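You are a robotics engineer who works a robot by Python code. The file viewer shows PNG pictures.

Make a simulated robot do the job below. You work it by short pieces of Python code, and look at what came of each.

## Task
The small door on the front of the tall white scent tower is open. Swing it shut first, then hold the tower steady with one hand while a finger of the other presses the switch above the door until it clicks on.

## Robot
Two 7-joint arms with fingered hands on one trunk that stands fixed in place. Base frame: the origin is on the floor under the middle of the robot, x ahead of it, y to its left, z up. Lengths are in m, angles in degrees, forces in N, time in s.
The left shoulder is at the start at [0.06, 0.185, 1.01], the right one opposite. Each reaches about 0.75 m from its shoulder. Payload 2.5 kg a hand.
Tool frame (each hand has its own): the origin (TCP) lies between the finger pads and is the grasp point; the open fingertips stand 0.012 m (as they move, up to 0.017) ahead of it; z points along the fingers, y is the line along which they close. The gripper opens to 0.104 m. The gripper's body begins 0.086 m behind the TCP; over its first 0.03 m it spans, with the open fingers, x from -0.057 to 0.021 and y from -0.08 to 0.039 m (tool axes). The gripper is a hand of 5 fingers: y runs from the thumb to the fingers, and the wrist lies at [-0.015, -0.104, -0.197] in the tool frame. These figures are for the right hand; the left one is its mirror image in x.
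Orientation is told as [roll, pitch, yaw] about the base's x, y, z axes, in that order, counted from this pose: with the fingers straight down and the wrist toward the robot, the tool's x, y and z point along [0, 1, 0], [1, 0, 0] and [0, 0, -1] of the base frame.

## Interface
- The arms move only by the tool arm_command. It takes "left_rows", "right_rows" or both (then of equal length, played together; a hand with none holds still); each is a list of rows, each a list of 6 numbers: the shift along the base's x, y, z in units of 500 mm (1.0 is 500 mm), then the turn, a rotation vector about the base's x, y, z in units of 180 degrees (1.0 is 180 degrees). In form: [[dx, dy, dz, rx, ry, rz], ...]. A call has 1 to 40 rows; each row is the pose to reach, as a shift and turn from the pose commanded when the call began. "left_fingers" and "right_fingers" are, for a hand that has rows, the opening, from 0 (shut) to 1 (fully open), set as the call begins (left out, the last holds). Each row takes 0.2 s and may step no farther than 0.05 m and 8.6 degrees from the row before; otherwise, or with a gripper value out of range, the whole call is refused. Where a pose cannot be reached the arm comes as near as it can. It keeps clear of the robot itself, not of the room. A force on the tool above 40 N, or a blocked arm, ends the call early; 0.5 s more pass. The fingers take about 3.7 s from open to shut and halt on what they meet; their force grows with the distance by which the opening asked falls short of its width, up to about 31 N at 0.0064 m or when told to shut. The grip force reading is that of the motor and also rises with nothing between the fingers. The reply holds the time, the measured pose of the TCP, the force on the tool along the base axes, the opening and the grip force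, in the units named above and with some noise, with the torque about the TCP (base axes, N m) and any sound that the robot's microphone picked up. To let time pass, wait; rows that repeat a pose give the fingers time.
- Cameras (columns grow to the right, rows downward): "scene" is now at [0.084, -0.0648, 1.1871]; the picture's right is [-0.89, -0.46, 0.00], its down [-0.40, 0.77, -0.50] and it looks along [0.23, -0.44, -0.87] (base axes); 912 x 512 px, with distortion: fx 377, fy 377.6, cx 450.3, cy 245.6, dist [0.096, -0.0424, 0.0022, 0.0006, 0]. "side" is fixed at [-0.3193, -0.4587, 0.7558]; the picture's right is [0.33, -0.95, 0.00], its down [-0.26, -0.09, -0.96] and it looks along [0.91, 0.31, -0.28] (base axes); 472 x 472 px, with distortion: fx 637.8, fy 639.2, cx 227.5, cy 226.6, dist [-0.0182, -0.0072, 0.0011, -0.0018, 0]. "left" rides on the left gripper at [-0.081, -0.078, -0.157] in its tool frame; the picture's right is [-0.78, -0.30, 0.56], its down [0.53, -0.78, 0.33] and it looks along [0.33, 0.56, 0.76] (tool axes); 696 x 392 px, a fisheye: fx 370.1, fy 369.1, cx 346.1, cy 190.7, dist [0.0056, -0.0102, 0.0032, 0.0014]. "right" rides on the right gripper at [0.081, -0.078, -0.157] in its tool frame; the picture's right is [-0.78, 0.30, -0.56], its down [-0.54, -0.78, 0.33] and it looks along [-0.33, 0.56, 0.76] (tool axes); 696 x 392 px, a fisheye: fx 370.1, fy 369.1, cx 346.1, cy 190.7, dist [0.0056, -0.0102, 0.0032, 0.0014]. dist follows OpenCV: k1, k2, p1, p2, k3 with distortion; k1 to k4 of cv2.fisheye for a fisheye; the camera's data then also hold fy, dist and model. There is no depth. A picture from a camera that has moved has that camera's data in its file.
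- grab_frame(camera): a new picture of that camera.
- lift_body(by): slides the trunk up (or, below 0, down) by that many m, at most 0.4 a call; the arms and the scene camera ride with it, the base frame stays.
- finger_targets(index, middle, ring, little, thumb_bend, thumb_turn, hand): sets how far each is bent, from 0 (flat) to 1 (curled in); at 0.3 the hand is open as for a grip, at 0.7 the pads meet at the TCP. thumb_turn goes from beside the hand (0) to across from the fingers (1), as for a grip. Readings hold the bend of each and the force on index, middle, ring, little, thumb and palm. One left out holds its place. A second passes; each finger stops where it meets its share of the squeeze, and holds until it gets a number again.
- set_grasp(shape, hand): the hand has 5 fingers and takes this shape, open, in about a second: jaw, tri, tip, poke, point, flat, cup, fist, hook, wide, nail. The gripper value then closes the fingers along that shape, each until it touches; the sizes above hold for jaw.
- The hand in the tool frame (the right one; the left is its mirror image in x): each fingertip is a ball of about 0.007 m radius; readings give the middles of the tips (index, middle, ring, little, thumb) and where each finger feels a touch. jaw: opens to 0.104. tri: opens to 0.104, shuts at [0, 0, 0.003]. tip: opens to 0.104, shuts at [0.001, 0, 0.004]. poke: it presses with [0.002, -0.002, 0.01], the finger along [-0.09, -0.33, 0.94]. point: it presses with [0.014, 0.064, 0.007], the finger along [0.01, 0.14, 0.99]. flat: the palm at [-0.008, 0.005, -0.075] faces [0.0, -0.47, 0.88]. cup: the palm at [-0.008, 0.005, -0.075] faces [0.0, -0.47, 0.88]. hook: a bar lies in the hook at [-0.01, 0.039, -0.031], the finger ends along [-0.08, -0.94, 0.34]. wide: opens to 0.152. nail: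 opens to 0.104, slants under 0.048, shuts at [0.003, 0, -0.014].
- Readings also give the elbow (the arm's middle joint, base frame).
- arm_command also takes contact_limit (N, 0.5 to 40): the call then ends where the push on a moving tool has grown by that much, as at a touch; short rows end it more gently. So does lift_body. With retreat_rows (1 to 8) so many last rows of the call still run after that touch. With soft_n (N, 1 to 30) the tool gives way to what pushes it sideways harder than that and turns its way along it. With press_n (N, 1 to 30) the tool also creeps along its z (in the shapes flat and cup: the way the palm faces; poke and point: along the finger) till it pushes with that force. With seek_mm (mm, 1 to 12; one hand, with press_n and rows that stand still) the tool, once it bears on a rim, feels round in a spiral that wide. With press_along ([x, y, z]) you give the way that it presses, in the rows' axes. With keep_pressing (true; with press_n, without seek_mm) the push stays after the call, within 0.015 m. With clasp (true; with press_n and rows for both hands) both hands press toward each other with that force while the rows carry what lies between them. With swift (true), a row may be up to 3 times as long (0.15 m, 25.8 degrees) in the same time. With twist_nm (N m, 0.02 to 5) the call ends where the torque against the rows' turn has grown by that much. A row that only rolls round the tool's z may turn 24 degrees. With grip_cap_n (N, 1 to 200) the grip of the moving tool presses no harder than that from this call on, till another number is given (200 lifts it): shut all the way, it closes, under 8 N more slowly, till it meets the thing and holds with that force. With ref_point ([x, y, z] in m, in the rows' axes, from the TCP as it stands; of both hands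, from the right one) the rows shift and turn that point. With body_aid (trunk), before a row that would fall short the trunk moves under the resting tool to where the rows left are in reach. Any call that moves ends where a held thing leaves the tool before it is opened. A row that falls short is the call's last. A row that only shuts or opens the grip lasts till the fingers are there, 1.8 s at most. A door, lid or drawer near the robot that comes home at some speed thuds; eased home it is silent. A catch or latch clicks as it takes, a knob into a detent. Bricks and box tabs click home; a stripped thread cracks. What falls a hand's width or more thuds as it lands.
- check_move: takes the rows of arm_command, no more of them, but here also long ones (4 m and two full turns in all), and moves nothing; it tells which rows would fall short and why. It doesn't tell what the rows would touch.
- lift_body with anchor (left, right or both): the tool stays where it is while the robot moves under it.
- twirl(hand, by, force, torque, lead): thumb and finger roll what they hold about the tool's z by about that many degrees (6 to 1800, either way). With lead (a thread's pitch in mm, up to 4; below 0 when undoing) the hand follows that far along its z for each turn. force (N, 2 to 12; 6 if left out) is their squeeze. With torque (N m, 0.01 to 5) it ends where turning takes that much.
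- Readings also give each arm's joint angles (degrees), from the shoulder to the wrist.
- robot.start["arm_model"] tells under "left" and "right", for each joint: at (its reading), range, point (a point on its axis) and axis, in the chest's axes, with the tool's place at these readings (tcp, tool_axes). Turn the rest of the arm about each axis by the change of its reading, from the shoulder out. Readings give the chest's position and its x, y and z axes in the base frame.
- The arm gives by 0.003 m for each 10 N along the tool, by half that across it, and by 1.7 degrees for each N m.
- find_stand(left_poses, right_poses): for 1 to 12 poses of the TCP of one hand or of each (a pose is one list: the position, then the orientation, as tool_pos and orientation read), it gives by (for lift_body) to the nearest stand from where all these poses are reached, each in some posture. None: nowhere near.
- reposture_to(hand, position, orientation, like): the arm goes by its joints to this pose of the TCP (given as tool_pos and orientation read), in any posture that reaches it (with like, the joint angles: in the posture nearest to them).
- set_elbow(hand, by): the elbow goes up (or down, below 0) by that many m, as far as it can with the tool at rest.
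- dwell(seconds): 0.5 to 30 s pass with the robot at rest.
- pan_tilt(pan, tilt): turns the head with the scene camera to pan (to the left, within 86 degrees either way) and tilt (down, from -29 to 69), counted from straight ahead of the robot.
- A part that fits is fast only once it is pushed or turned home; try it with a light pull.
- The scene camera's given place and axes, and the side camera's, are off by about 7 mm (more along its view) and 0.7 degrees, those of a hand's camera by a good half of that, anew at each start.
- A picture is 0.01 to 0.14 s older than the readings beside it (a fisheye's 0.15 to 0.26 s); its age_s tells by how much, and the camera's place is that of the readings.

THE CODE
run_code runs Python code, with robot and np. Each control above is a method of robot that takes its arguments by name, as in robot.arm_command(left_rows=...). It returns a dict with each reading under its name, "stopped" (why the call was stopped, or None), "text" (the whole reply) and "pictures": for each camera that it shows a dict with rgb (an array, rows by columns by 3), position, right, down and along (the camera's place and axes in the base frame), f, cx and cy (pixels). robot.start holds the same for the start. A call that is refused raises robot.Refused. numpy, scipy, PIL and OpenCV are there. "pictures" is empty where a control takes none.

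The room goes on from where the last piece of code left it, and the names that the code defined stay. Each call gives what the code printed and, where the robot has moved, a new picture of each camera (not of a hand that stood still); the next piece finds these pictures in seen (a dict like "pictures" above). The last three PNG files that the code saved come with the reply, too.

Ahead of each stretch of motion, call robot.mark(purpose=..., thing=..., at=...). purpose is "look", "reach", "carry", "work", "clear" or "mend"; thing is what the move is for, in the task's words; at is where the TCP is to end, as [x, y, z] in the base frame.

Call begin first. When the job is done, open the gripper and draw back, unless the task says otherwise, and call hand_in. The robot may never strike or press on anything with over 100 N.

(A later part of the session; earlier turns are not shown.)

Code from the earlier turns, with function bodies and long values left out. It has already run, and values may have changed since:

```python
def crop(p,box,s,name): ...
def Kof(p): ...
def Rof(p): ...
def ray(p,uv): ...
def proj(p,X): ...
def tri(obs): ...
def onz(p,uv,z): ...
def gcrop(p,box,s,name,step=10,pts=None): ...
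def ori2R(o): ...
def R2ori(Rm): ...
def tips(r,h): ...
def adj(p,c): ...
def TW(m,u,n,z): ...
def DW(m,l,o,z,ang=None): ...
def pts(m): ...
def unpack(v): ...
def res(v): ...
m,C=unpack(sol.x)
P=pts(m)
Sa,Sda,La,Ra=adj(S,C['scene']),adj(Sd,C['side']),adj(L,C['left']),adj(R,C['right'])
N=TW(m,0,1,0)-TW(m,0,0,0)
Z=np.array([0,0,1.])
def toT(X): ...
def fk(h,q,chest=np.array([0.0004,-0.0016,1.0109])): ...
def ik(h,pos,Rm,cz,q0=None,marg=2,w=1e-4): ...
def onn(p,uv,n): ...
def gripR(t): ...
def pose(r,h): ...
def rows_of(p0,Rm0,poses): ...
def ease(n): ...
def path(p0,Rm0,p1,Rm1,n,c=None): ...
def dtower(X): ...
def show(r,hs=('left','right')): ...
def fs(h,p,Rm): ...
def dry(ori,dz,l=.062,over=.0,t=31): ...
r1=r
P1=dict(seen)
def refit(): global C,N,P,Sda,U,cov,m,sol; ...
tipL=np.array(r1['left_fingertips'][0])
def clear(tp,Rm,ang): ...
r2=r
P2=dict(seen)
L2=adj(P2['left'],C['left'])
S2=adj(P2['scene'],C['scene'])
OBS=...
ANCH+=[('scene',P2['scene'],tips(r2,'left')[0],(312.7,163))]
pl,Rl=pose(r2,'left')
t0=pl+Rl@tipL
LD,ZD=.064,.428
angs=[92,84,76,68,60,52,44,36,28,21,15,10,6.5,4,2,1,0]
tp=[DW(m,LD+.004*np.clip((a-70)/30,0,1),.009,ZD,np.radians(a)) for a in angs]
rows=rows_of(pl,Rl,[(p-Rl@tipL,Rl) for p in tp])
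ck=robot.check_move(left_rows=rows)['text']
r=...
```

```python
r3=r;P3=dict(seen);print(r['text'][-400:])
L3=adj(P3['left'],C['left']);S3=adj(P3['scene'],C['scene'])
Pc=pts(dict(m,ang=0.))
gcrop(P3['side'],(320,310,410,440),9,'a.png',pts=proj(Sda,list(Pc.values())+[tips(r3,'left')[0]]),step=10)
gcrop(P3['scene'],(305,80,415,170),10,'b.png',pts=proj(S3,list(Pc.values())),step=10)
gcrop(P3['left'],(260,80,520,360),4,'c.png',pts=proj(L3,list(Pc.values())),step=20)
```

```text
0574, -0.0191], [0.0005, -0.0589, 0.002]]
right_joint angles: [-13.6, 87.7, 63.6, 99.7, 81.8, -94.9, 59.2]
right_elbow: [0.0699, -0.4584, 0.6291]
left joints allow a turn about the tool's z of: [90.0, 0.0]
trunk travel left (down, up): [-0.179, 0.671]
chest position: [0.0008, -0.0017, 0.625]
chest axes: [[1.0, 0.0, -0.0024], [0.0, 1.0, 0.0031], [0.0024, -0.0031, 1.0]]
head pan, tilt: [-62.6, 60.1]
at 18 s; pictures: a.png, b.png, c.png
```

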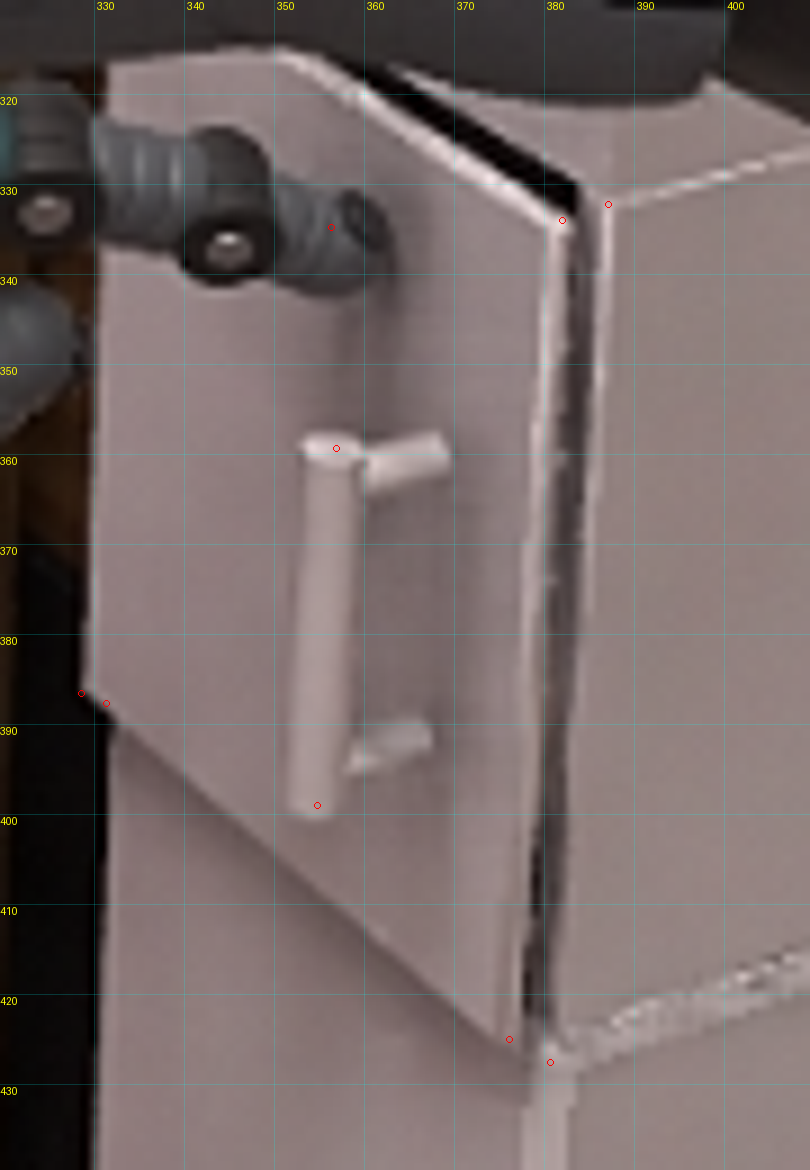

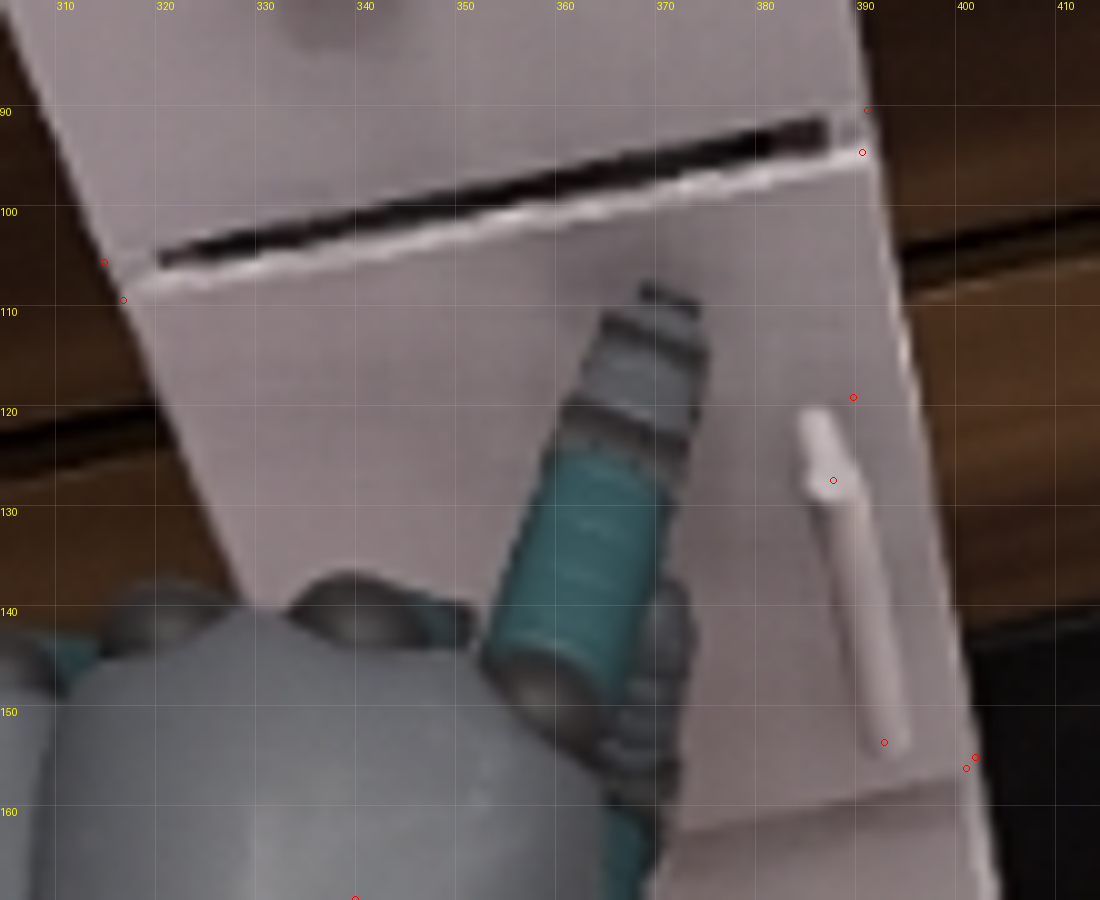

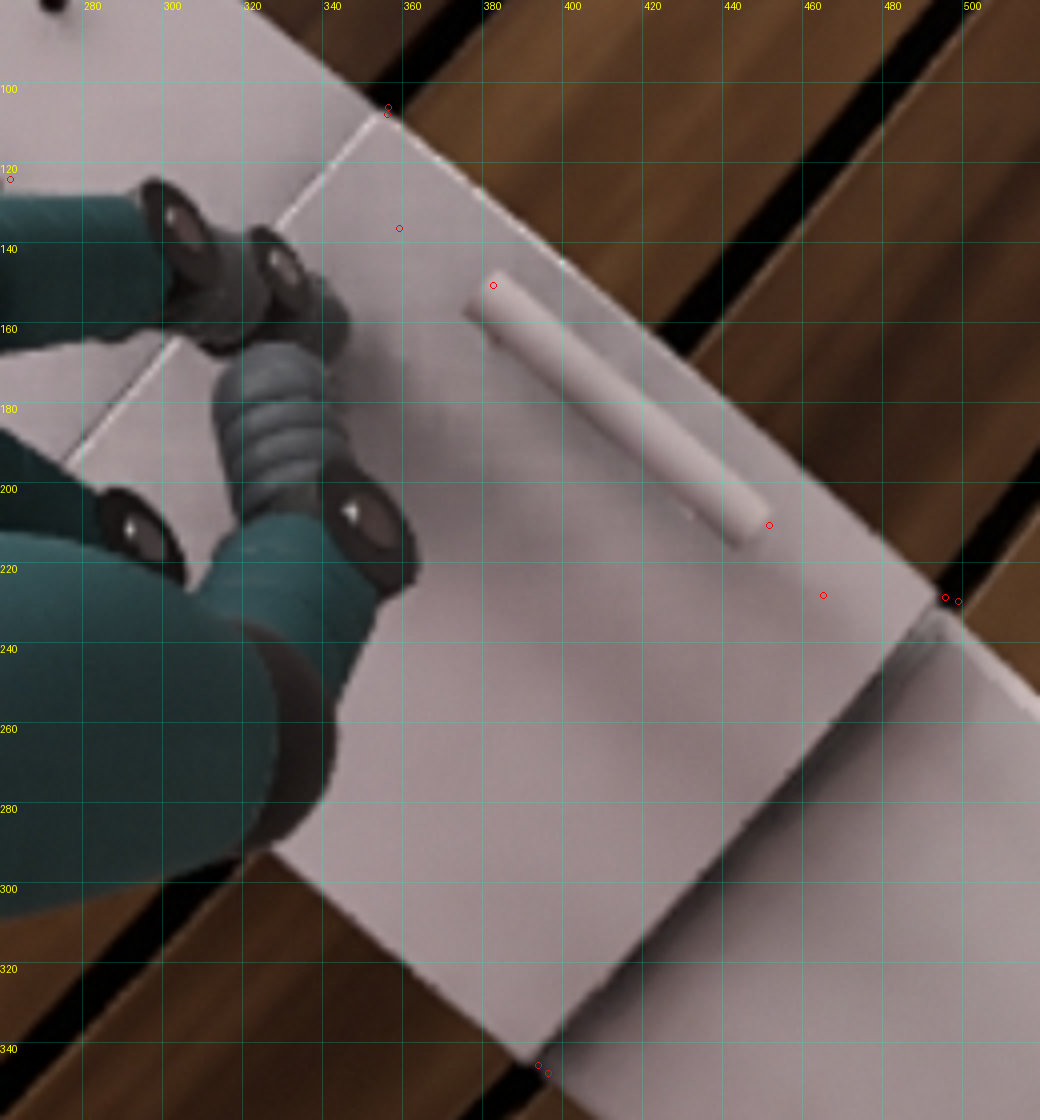

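```python
pl,Rl=pose(r3,'left')
robot.mark(purpose='work',thing='small door of the scent tower',at=[float(v) for v in pl-N*.003])
r=robot.arm_command(left_rows=rows_of(pl,Rl,[(pl-N*d,Rl) for d in (.001,.0018,.0025,.003)]),contact_limit=1.5);show(r,('left',))
print(toT(tips(r,'left')[0]))
g=robot.grab_frame(camera='side')['pictures']['side'];gcrop(g,(320,310,410,440),9,'a.png',pts=proj(Sda,list(Pc.values())),step=10)
g=robot.grab_frame(camera='scene')['pictures']['scene'];gcrop(g,(305,80,415,170),10,'b.png',pts=proj(S3,list(Pc.values())),step=10)
```

```text
t 19.1 stopped stopped in row 3 (left hand): the force on the tool changed by as much as was asked; the commanded pose now lies on the row's line, as far along as the tool got
  left_tool_pos: [0.379, -0.3346, 0.3823]
  left_orientation: [24.9, -51.8, -85.4]
  left_ft_force: [-0.6, -0.2, 0.0]
  left_wrist_torque: [0.04, -0.01, -0.01]
  left_width: 0.0956
  left_finger_force: 0.1
  left_shape: point
  left_bend: [0.29, 1.0, 1.0, 1.0, 0.98, 0.87]
  left_finger forces: [0.1, 0.1, 0.0, 0.1, 0.0, 0.0]
  left_fingertips: [[-0.0141, 0.0637, -0.0007], [0.0101, -0.0071, -0.0571], [0.0249, -0.0101, -0.0628], [0.0376, -0.0099, -0.0666], [-0.018, 0.0308, -0.0268]]
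  left_joint angles: [37.0, -10.5, -76.9, 74.5, -48.5, -11.2, 66.4]
  left_elbow: [0.2219, 0.1179, 0.4187]
  left joints allow a turn about the tool's z of: [90.0, 0.0]
  trunk travel left (down, up): [-0.179, 0.671]
  chest position: [0.0008, -0.0018, 0.6246]
  head pan, tilt: [-62.6, 60.1]
  heard: click
  stopped in row 3 (left hand): the force on the tool changed by as much as was asked; the commanded pose now lies on the row's line, as far along as the tool got
[0.0647 0.0136 0.4291]
at 19 s; pictures: scene, left, side, a.png, b.png
```

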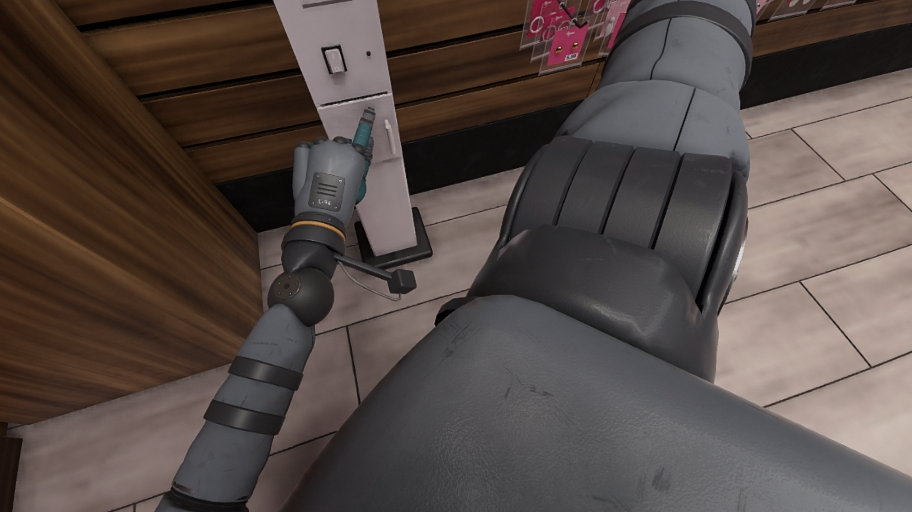

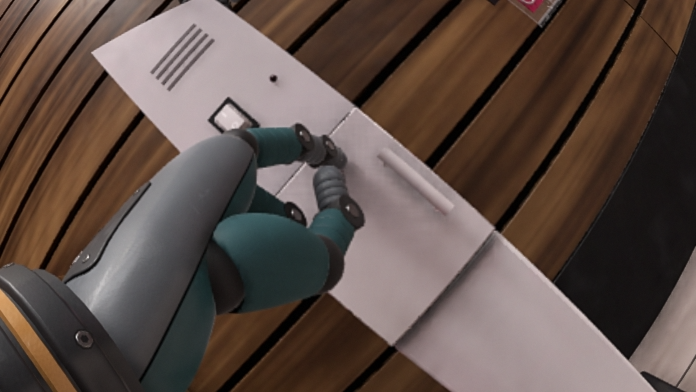

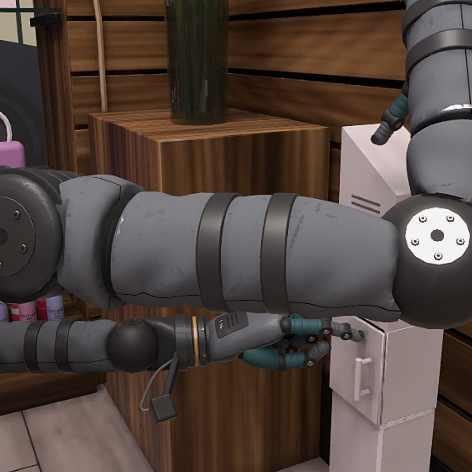

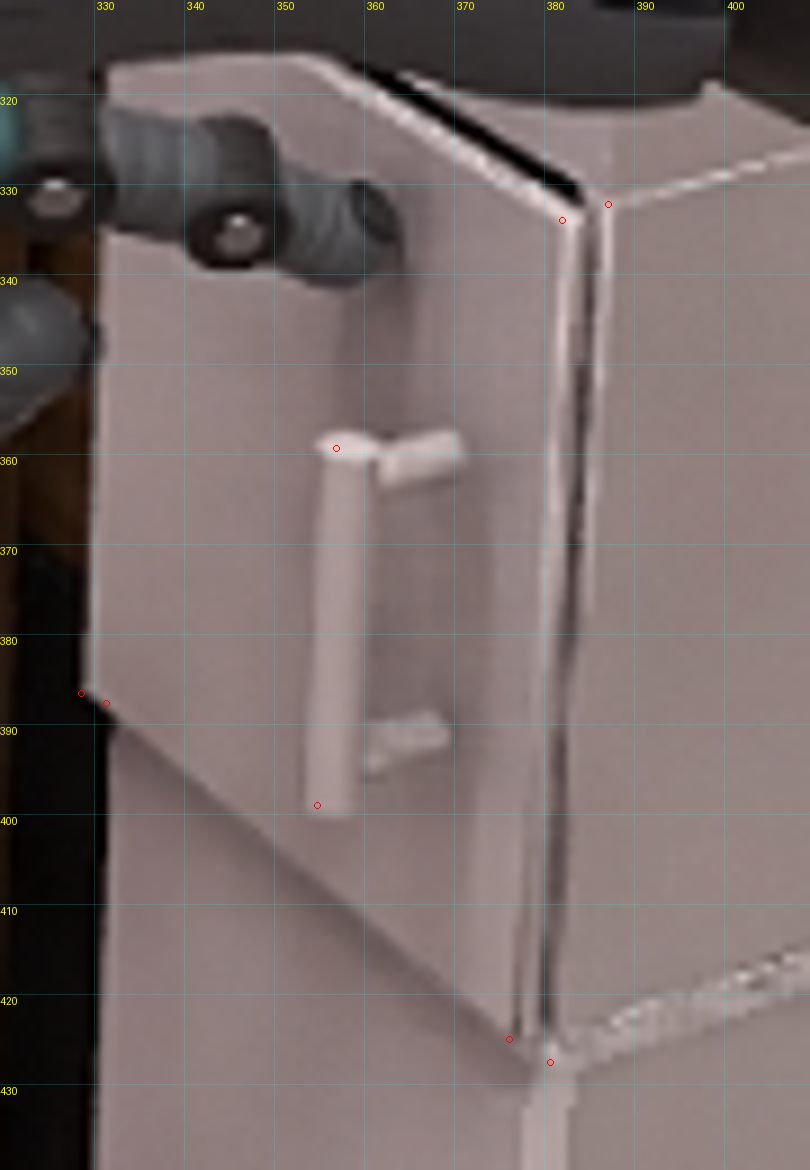

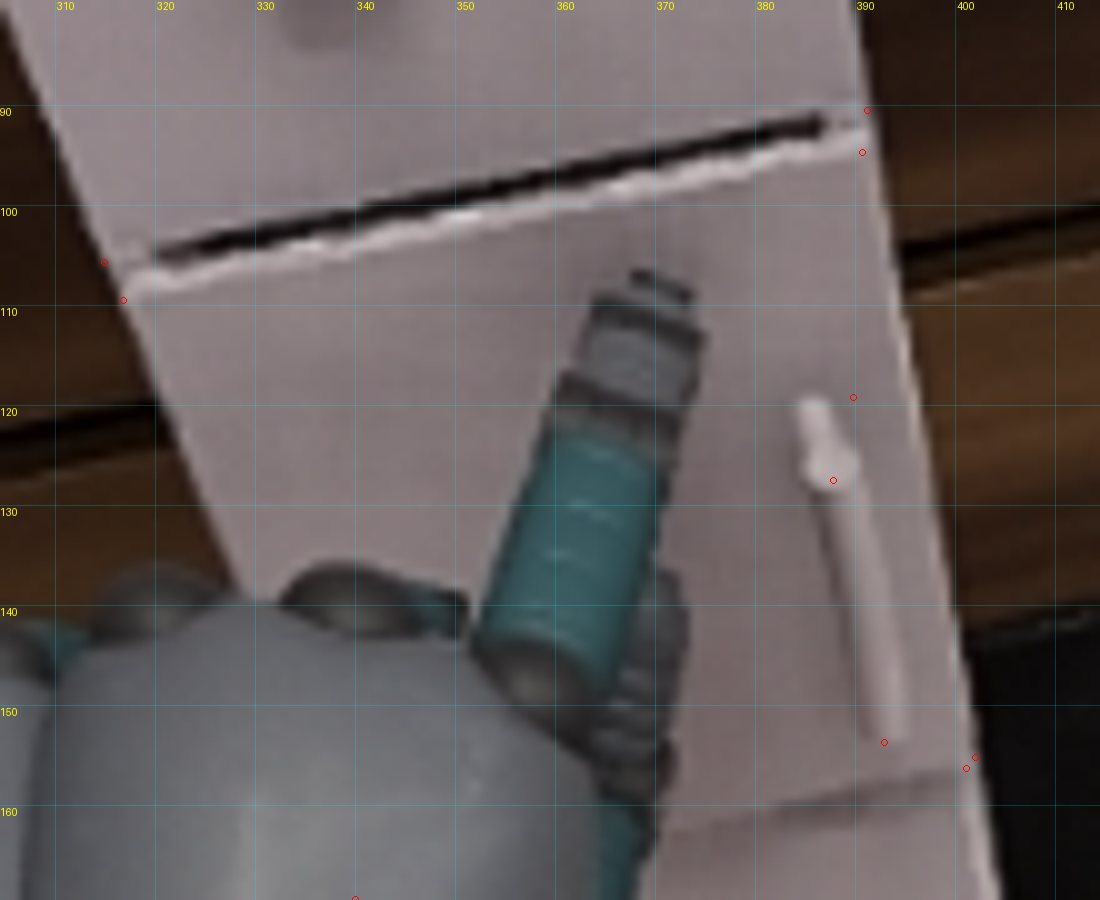

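```python
r4=r
g=robot.grab_frame(camera='right');Rg4=g['pictures']['right']
R4=adj(Rg4,C['right'])
gcrop(Rg4,(130,130,460,392),3.5,'a.png',pts=proj(R4,[P[k] for k in('tfl','tbl','tbr','tfr')]+list(tips(r4,'right'))),step=20)
L1=adj(P1['left'],C['left']);L2=adj(P2['left'],C['left']);S2=adj(P2['scene'],C['scene'])
def rel(p,o,uv):
    ks=[k for k in('stl','str','sbl','sbr') if k in o];d=np.mean([proj(p,P[k])[0]-o[k] for k in ks],0);return (p,np.array(uv)+d)
oS,oL1,oL2,oS2=OBS[0][2],OBS[4][2],OBS[6][2],OBS[7][2]
for n_,o in dict(O=[rel(Sda,oS,(350,274.5)),rel(L1,oL1,(633.3,349.3)),rel(L2,oL2,(331.3,71.2)),rel(S2,oS2,(336.5,68.2))],
                 I=[rel(Sda,oS,(352.8,263.5)),rel(L1,oL1,(625,342)),rel(L2,oL2,(320.5,64.6)),rel(S2,oS2,(333,56.3))],
                 bl=[rel(Sda,oS,(347.2,276)),rel(L1,oL1,(631.5,356.5)),rel(L2,oL2,(329.5,78.8)),rel(S2,oS2,(332.3,72.7))]).items():
    X,e=tri(o);print(n_,toT(X),e)
print(toT(tips(r4,'right')),toT(r4['right_tool_pos']))
gcrop(P1['left'],(470,60,620,290),4,'b.png',pts=proj(L1,list(tips(r1,'right'))+[P[k] for k in('tfl','tbl','tbr','tfr')]),step=20)
gcrop(P1['side'],(330,20,472,200),6,'c.png',pts=proj(Sda,list(tips(r1,'right'))+[P[k] for k in('tfl','tbl','tbr','tfr')]),step=20)
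```

```text
O [0.0399 0.0088 0.4928] [array([ 0. , -0.1]), array([-0.3,  0.1]), array([-0.3,  0.1]), array([0.5, 0.3])]
I [0.0397 0.0052 0.5055] [array([0.1, 0. ]), array([0. , 0.2]), array([-0.3,  0. ]), array([ 0.2, -0. ])]
bl [0.0338 0.0088 0.4888] [array([-0.4, -0. ]), array([-0.3, -0.1]), array([0.1, 0.4]), array([ 0.4, -0.2])]
[[ 0.0847 -0.0982  0.6605]
 [ 0.0988 -0.0983  0.6517]
 [ 0.1145 -0.099   0.6463]
 [ 0.1374 -0.0976  0.655 ]
 [ 0.0896  0.0188  0.6597]] [ 0.091  -0.0401  0.6609]
at 19 s; pictures: a.png, b.png, c.png
```

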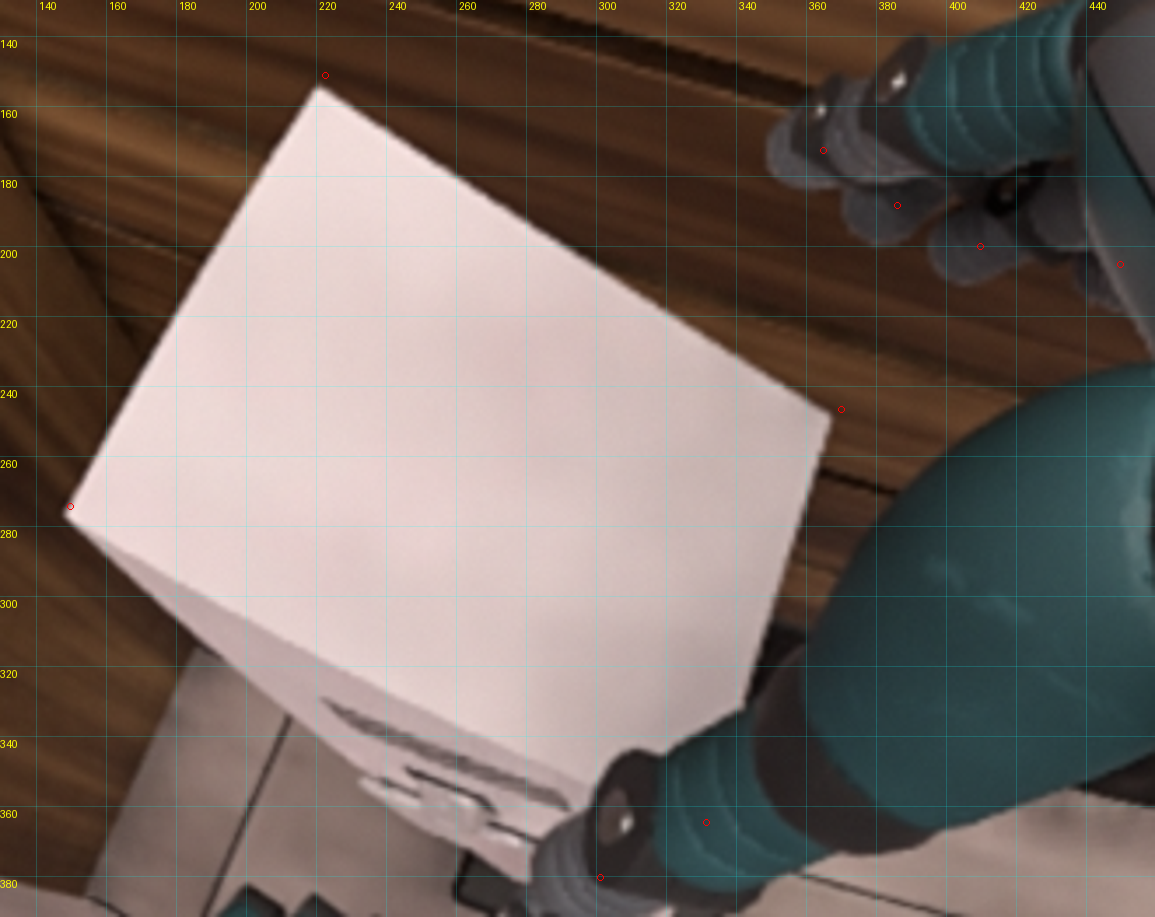

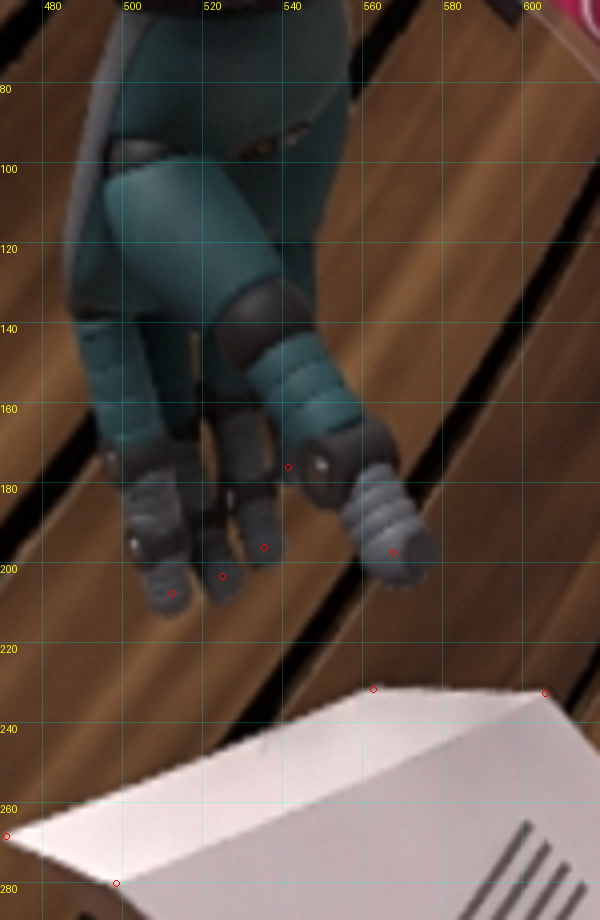

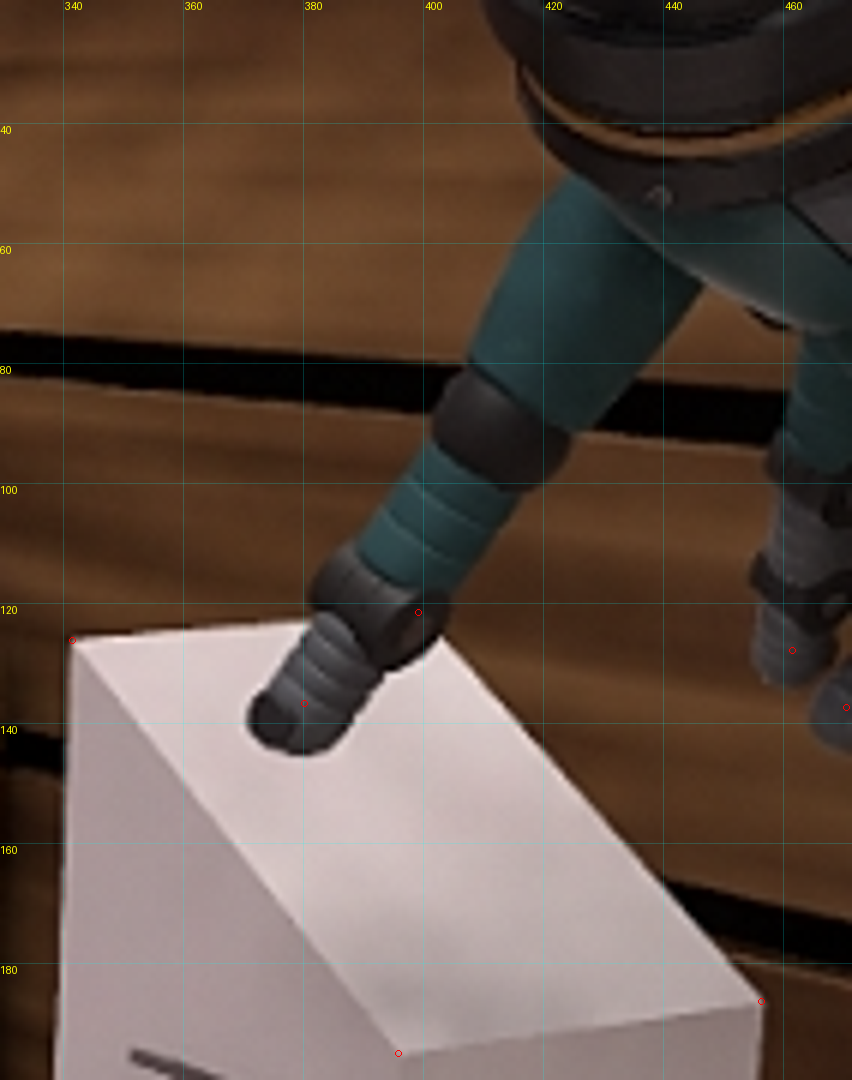

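```python
pr1,Rr1=pose(r1,'right');S1=adj(P1['scene'],C['scene'])
for n_,o in dict(tip=[(Sda,(380,137.5)),(L1,(568,198))],ip=[(Sda,(393,120.5)),(L1,(556,175))],mcp=[(Sda,(413,91)),(L1,(536,140))],
   idip=[(Sda,(461.5,116)),(L1,(509,195))],ipip=[(Sda,(464.5,96.5)),(L1,(504,173))]).items():
    X,e=tri(o);print(n_,Rr1.T@(X-pr1),e)
```

```text
tip [ 0.0003 -0.059   0.0025] [array([ 0.1, -0.2]), array([0.2, 0.2])]
ip [ 0.0008 -0.0522 -0.0185] [array([ 0.2, -0.5]), array([0.4, 0.4])]
mcp [ 0.0029 -0.0428 -0.0524] [array([ 0.2, -0.9]), array([0.8, 0.7])]
idip [ 0.0076  0.0505 -0.012 ] [array([ 0.1, -0.3]), array([0.2, 0.2])]
ipip [ 0.0091  0.0405 -0.0367] [array([ 0.1, -0.1]), array([0.1, 0.1])]
at 19 s; pictures: none, as the robot has not moved
```

```python
RG=gripR(31);u0=.045
G=TW(m,u0,-m['D']/2-.0005,m['h1']-(m['h1']-m['h2'])/m['W']*u0)+RG[:,2]*.007
pr,Rr=pose(r4,'right');pl,Rl=pose(r4,'left');tipL=np.array(r4['left_fingertips'][0])
n=9
PR=path(pr,Rr,G,RG,n,G-RG[:,2]*.04)
SWpre=TW(m,.0395,.030,.4935)
PL=path(pl,Rl,SWpre-Rl@tipL,Rl,n,TW(m,.058,.048,.445)-Rl@tipL)
rr=rows_of(pr,Rr,PR);lr=rows_of(pl,Rl,PL)
ck=robot.check_move(left_rows=lr+rows_of(pl,Rl,[(PL[-1][0]-N*.03,Rl)]),right_rows=rr+rr[-1:])['text'];print(ck)
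if ck.startswith('every'):
    robot.mark(purpose='reach',thing='scent tower (to hold it steady) and its switch',at=[float(v) for v in G])
    r=robot.arm_command(left_rows=lr,right_rows=rr);show(r)
    print(toT(tips(r,'left')[0]),toT(r['right_tool_pos']),toT(G));print(toT(tips(r,'right')))
```

```text
every row is in reach
left fingertips at the last pose, as now bent (base frame): [[0.396, -0.37, 0.493], [0.387, -0.28, 0.475], [0.397, -0.268, 0.48], [0.405, -0.26, 0.486], [0.379, -0.335, 0.482]]
right fingertips at the last pose, as now bent (base frame): [[0.473, -0.44, 0.628], [0.464, -0.45, 0.618], [0.452, -0.462, 0.613], [0.435, -0.477, 0.621], [0.386, -0.361, 0.625]]
t 21.3 stopped None
  left_tool_pos: [0.3846, -0.3061, 0.4459]
  left_orientation: [25.0, -51.7, -85.4]
  left_ft_force: [-0.5, -0.2, 0.0]
  left_wrist_torque: [0.0, -0.05, 0.0]
  left_width: 0.0956
  left_finger_force: 0.1
  left_shape: point
  left_bend: [0.29, 1.0, 1.0, 1.0, 0.98, 0.87]
  left_finger forces: [0.0, 0.0, 0.0, 0.0, 0.0, 0.1]
  left_fingertips: [[-0.0141, 0.0637, -0.0007], [0.0101, -0.0071, -0.0571], [0.0249, -0.0101, -0.0628], [0.0376, -0.0099, -0.0666], [-0.018, 0.0308, -0.0268]]
  left_joint angles: [55.1, -2.2, -86.3, 90.6, -28.9, -24.8, 67.4]
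  left_elbow: [0.2809, 0.1557, 0.4716]
  right_tool_pos: [0.4264, -0.4032, 0.6273]
  right_orientation: [30.8, 0.3, -44.9]
  right_ft_force: [0.1, 0.0, 0.2]
  right_wrist_torque: [-0.01, -0.01, -0.01]
  right_width: 0.1038
  right_finger_force: 0.1
  right_shape: jaw
  right_bend: [0.3, 0.3, 0.3, 0.3, 0.3, 0.97]
  right_finger forces: [0.0, 0.0, 0.1, 0.1, 0.1, 0.1]
  right_fingertips: [[0.0052, 0.0581, 0.0032], [-0.0114, 0.0583, 0.0035], [-0.0277, 0.0589, 0.0001], [-0.0428, 0.0574, -0.0191], [0.0005, -0.0589, 0.002]]
  right_joint angles: [-18.9, 89.3, 57.6, 105.6, 80.2, -84.9, 68.0]
  right_elbow: [0.0757, -0.4559, 0.6322]
  left joints allow a turn about the tool's z of: [110.0, -30.0]
  right joints allow a turn about the tool's z of: [110.0, -130.0]
  trunk travel left (down, up): [-0.179, 0.671]
  chest position: [0.001, -0.0016, 0.6246]
  head pan, tilt: [-62.6, 60.1]
[0.0407 0.0297 0.4926] [ 0.0415 -0.0437  0.6273] [ 0.0414 -0.0429  0.6265]
[[ 0.0352 -0.1018  0.6269]
 [ 0.0493 -0.102   0.6182]
 [ 0.0651 -0.1026  0.6127]
 [ 0.0879 -0.1012  0.6215]
 [ 0.0401  0.0152  0.6261]]
at 21 s; pictures: scene, right, left, side
```

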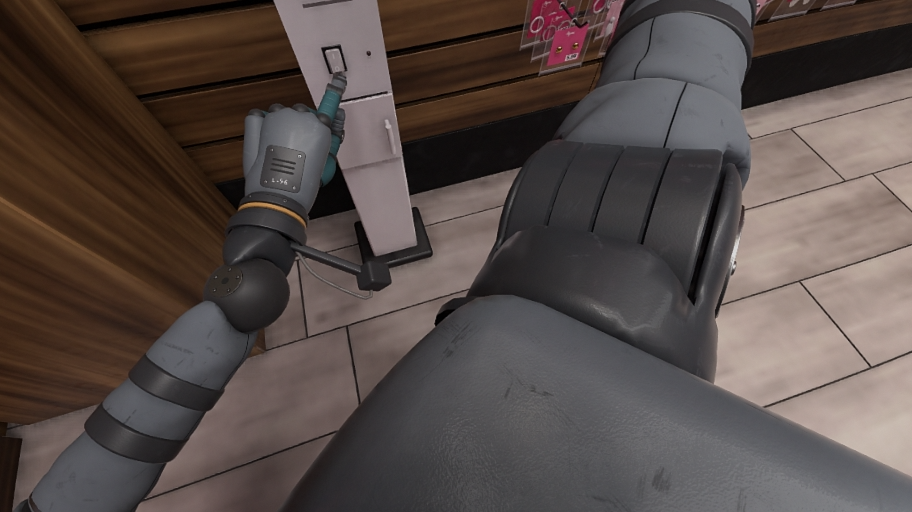

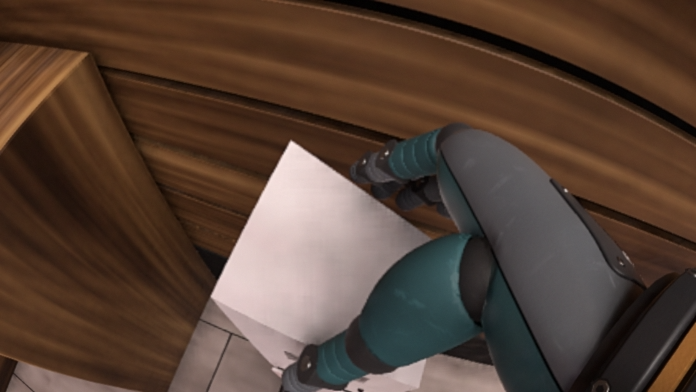

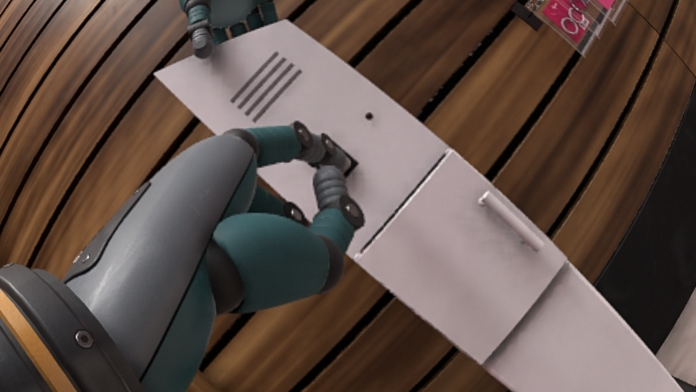

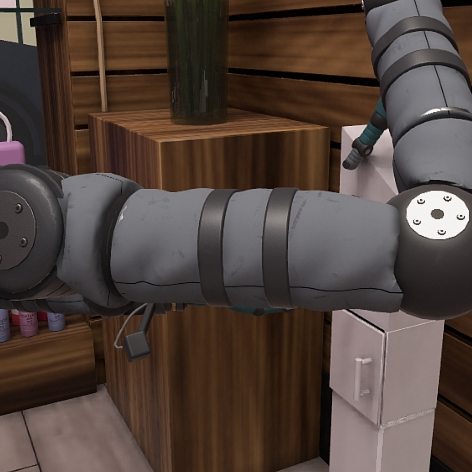

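```python
r5=r;P5=dict(seen)
pr,Rr=pose(r5,'right');Gt=pr+Rr[:,2]*.001+N*.0005
robot.mark(purpose='work',thing='scent tower (hold it steady)',at=[float(v) for v in Gt])
r=robot.arm_command(right_rows=rows_of(pr,Rr,[(Gt,Rr)]*3),right_fingers=0.65,grip_cap_n=14);show(r,('right',))
print(toT(r['right_tool_pos']));print(toT(tips(r,'right')))
g=robot.grab_frame(camera='side')['pictures']['side'];gcrop(g,(320,90,420,200),8,'a.png',pts=proj(Sda,list(Pc.values())),step=10)
g=robot.grab_frame(camera='left')['pictures']['left'];gcrop(g,(140,0,400,200),5,'b.png',step=20)
```

```text
t 22.4 stopped None
  right_tool_pos: [0.4271, -0.4021, 0.6278]
  right_orientation: [31.0, 0.1, -44.8]
  right_ft_force: [-1.5, 2.2, 0.4]
  right_mean force: [-1.21, 1.36, 0.03]
  right_wrist_torque: [0.03, -0.04, 0.05]
  right_width: 0.084
  right_finger_force: 14.6
  right_shape: jaw
  right_bend: [0.39, 0.38, 0.39, 0.42, 0.38, 0.98]
  right_finger forces: [5.2, 1.6, 2.3, 0.0, 11.8, 0.0]
  right_fingertips: [[0.0056, 0.0473, 0.005], [-0.0111, 0.0485, 0.0042], [-0.0274, 0.0484, 0.0006], [-0.0416, 0.0476, -0.0138], [-0.0001, -0.0484, 0.003]]
  right_touch: [[0.0062, 0.0418, 0.0023], [-0.0109, 0.0417, 0.0036], [-0.0282, 0.042, -0.0006], -, [-0.0001, -0.043, -0.0001]]
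  right_joint angles: [-18.9, 89.1, 57.6, 106.0, 80.1, -84.9, 68.2]
  right_elbow: [0.0773, -0.4557, 0.6324]
  right joints allow a turn about the tool's z of: [110.0, -130.0]
  trunk travel left (down, up): [-0.179, 0.671]
  chest position: [0.0008, -0.0013, 0.6247]
  head pan, tilt: [-62.6, 60.1]
[ 0.0402 -0.0434  0.6278]
[[ 0.0326 -0.0907  0.6263]
 [ 0.0473 -0.0919  0.6184]
 [ 0.0632 -0.0919  0.6131]
 [ 0.0828 -0.0912  0.6181]
 [ 0.0389  0.005   0.6253]]
at 22 s; pictures: scene, right, side, a.png, b.png
```

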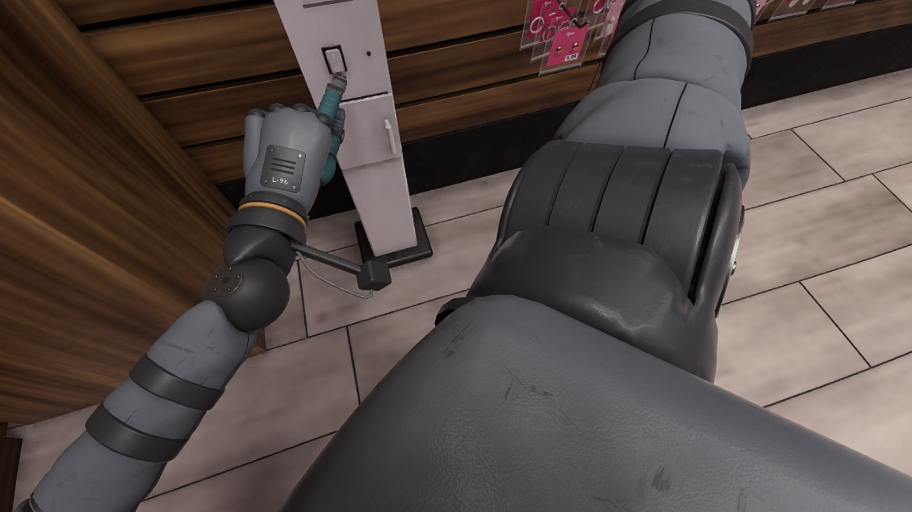

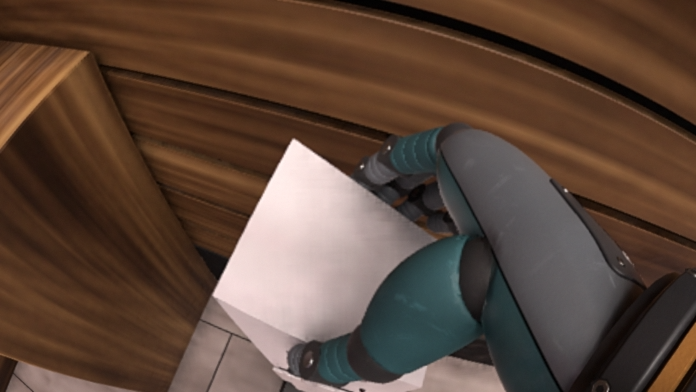

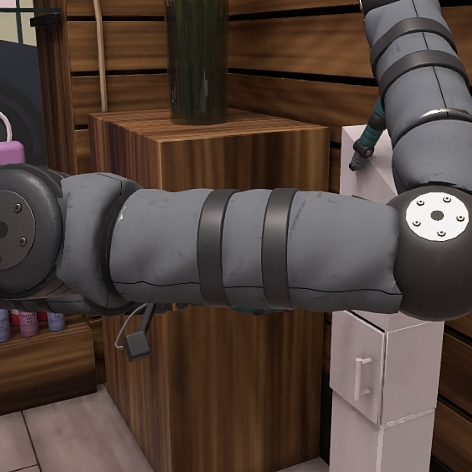

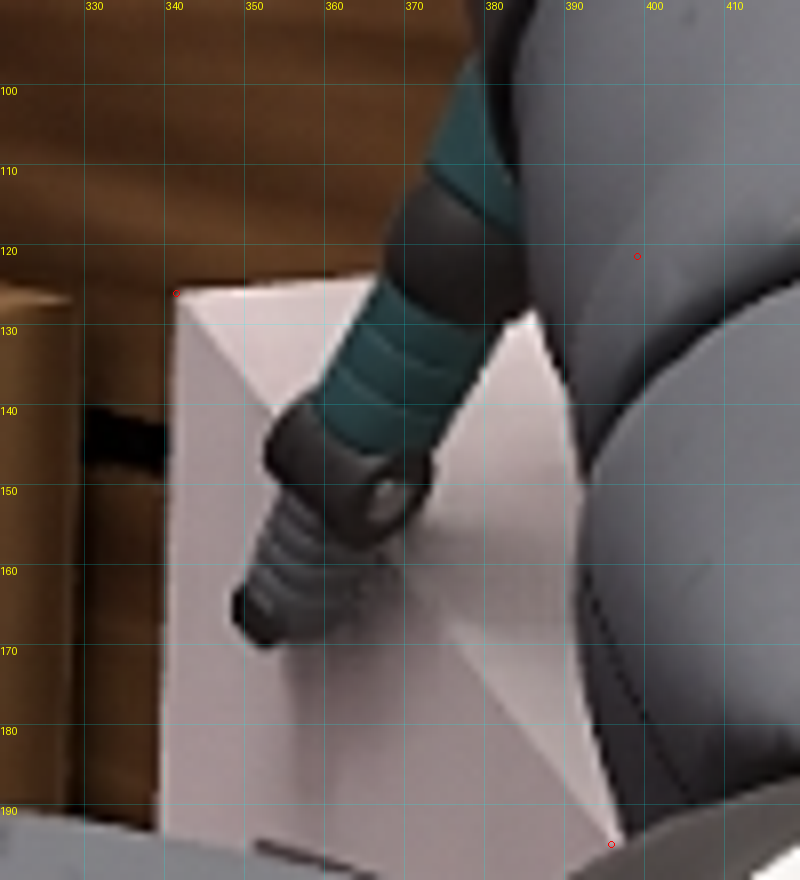

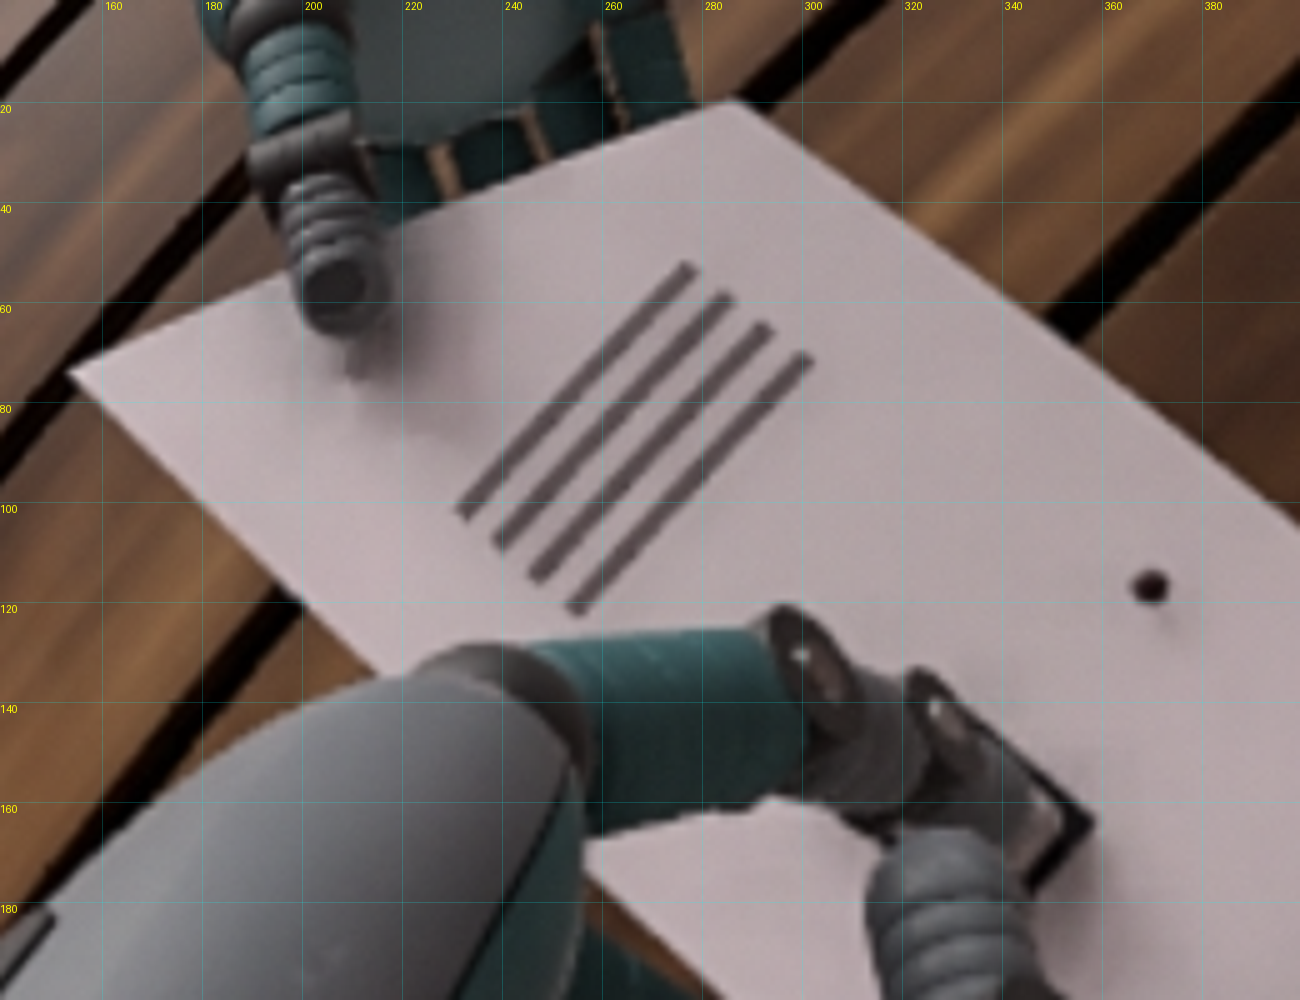

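```python
r6=r
pl,Rl=pose(r6,'left')
ns=[.025,.020,.017,.0155,.014,.0125,.011,.0098,.0086,.0075]
PLs=[(TW(m,.0397,n_,.4935)-Rl@tipL,Rl) for n_ in ns]
robot.mark(purpose='work',thing='switch above the door',at=[float(v) for v in PLs[-1][0]])
r=robot.arm_command(left_rows=rows_of(pl,Rl,PLs),contact_limit=8);show(r)
print(toT(tips(r,'left')[0]),toT(r['right_tool_pos']))
g=robot.grab_frame(camera='scene')['pictures']['scene'];gcrop(g,(290,20,410,130),8,'a.png',step=20)
```

```text
t 24.9 stopped None
  left_tool_pos: [0.3996, -0.319, 0.4473]
  left_orientation: [25.7, -52.3, -86.3]
  left_ft_force: [-4.7, 6.5, -1.6]
  left_wrist_torque: [-0.2, -0.2, -0.22]
  left_width: 0.0956
  left_finger_force: 0.1
  left_shape: point
  left_bend: [0.31, 1.0, 1.0, 1.0, 0.98, 0.87]
  left_finger forces: [7.4, 0.1, 0.0, 0.0, 0.1, 0.0]
  left_fingertips: [[-0.0129, 0.0601, 0.0007], [0.0101, -0.0071, -0.0571], [0.0249, -0.0101, -0.0628], [0.0376, -0.0099, -0.0666], [-0.018, 0.0308, -0.0268]]
  left_touch: [[-0.0098, 0.066, 0.0063], -, -, -, -]
  left_joint angles: [54.5, -5.3, -84.0, 84.2, -30.5, -20.3, 67.7]
  left_elbow: [0.2804, 0.14, 0.4683]
  right_tool_pos: [0.4274, -0.4023, 0.6259]
  right_orientation: [30.9, 0.1, -45.1]
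  right_ft_force: [4.1, -0.7, 0.5]
  right_wrist_torque: [-0.05, -0.04, -0.02]
  right_width: 0.081
  right_finger_force: 14.5
  right_shape: jaw
  right_bend: [0.39, 0.38, 0.39, 0.43, 0.4, 0.98]
  right_finger forces: [8.2, 4.1, 2.6, 0.2, 11.4, 0.0]
  right_fingertips: [[0.0062, 0.0478, 0.0044], [-0.0111, 0.0485, 0.0042], [-0.0269, 0.0473, 0.0001], [-0.0417, 0.0449, -0.0126], [0.0016, -0.047, 0.0027]]
  right_touch: [[0.0061, 0.0427, 0.004], [-0.0106, 0.0431, 0.0041], [-0.027, 0.043, -0.0001], -, [0.0013, -0.0421, 0.0027]]
  right_joint angles: [-19.0, 89.1, 57.5, 105.8, 79.9, -84.7, 68.2]
  right_elbow: [0.0773, -0.4557, 0.6324]
  left joints allow a turn about the tool's z of: [100.0, -20.0]
  trunk travel left (down, up): [-0.179, 0.671]
  chest position: [0.0012, -0.0013, 0.6247]
  head pan, tilt: [-62.6, 60.1]
  heard: click
[0.0369 0.0109 0.491 ] [ 0.0401 -0.0438  0.6259]
at 25 s; pictures: scene, right, left, side, a.png
```

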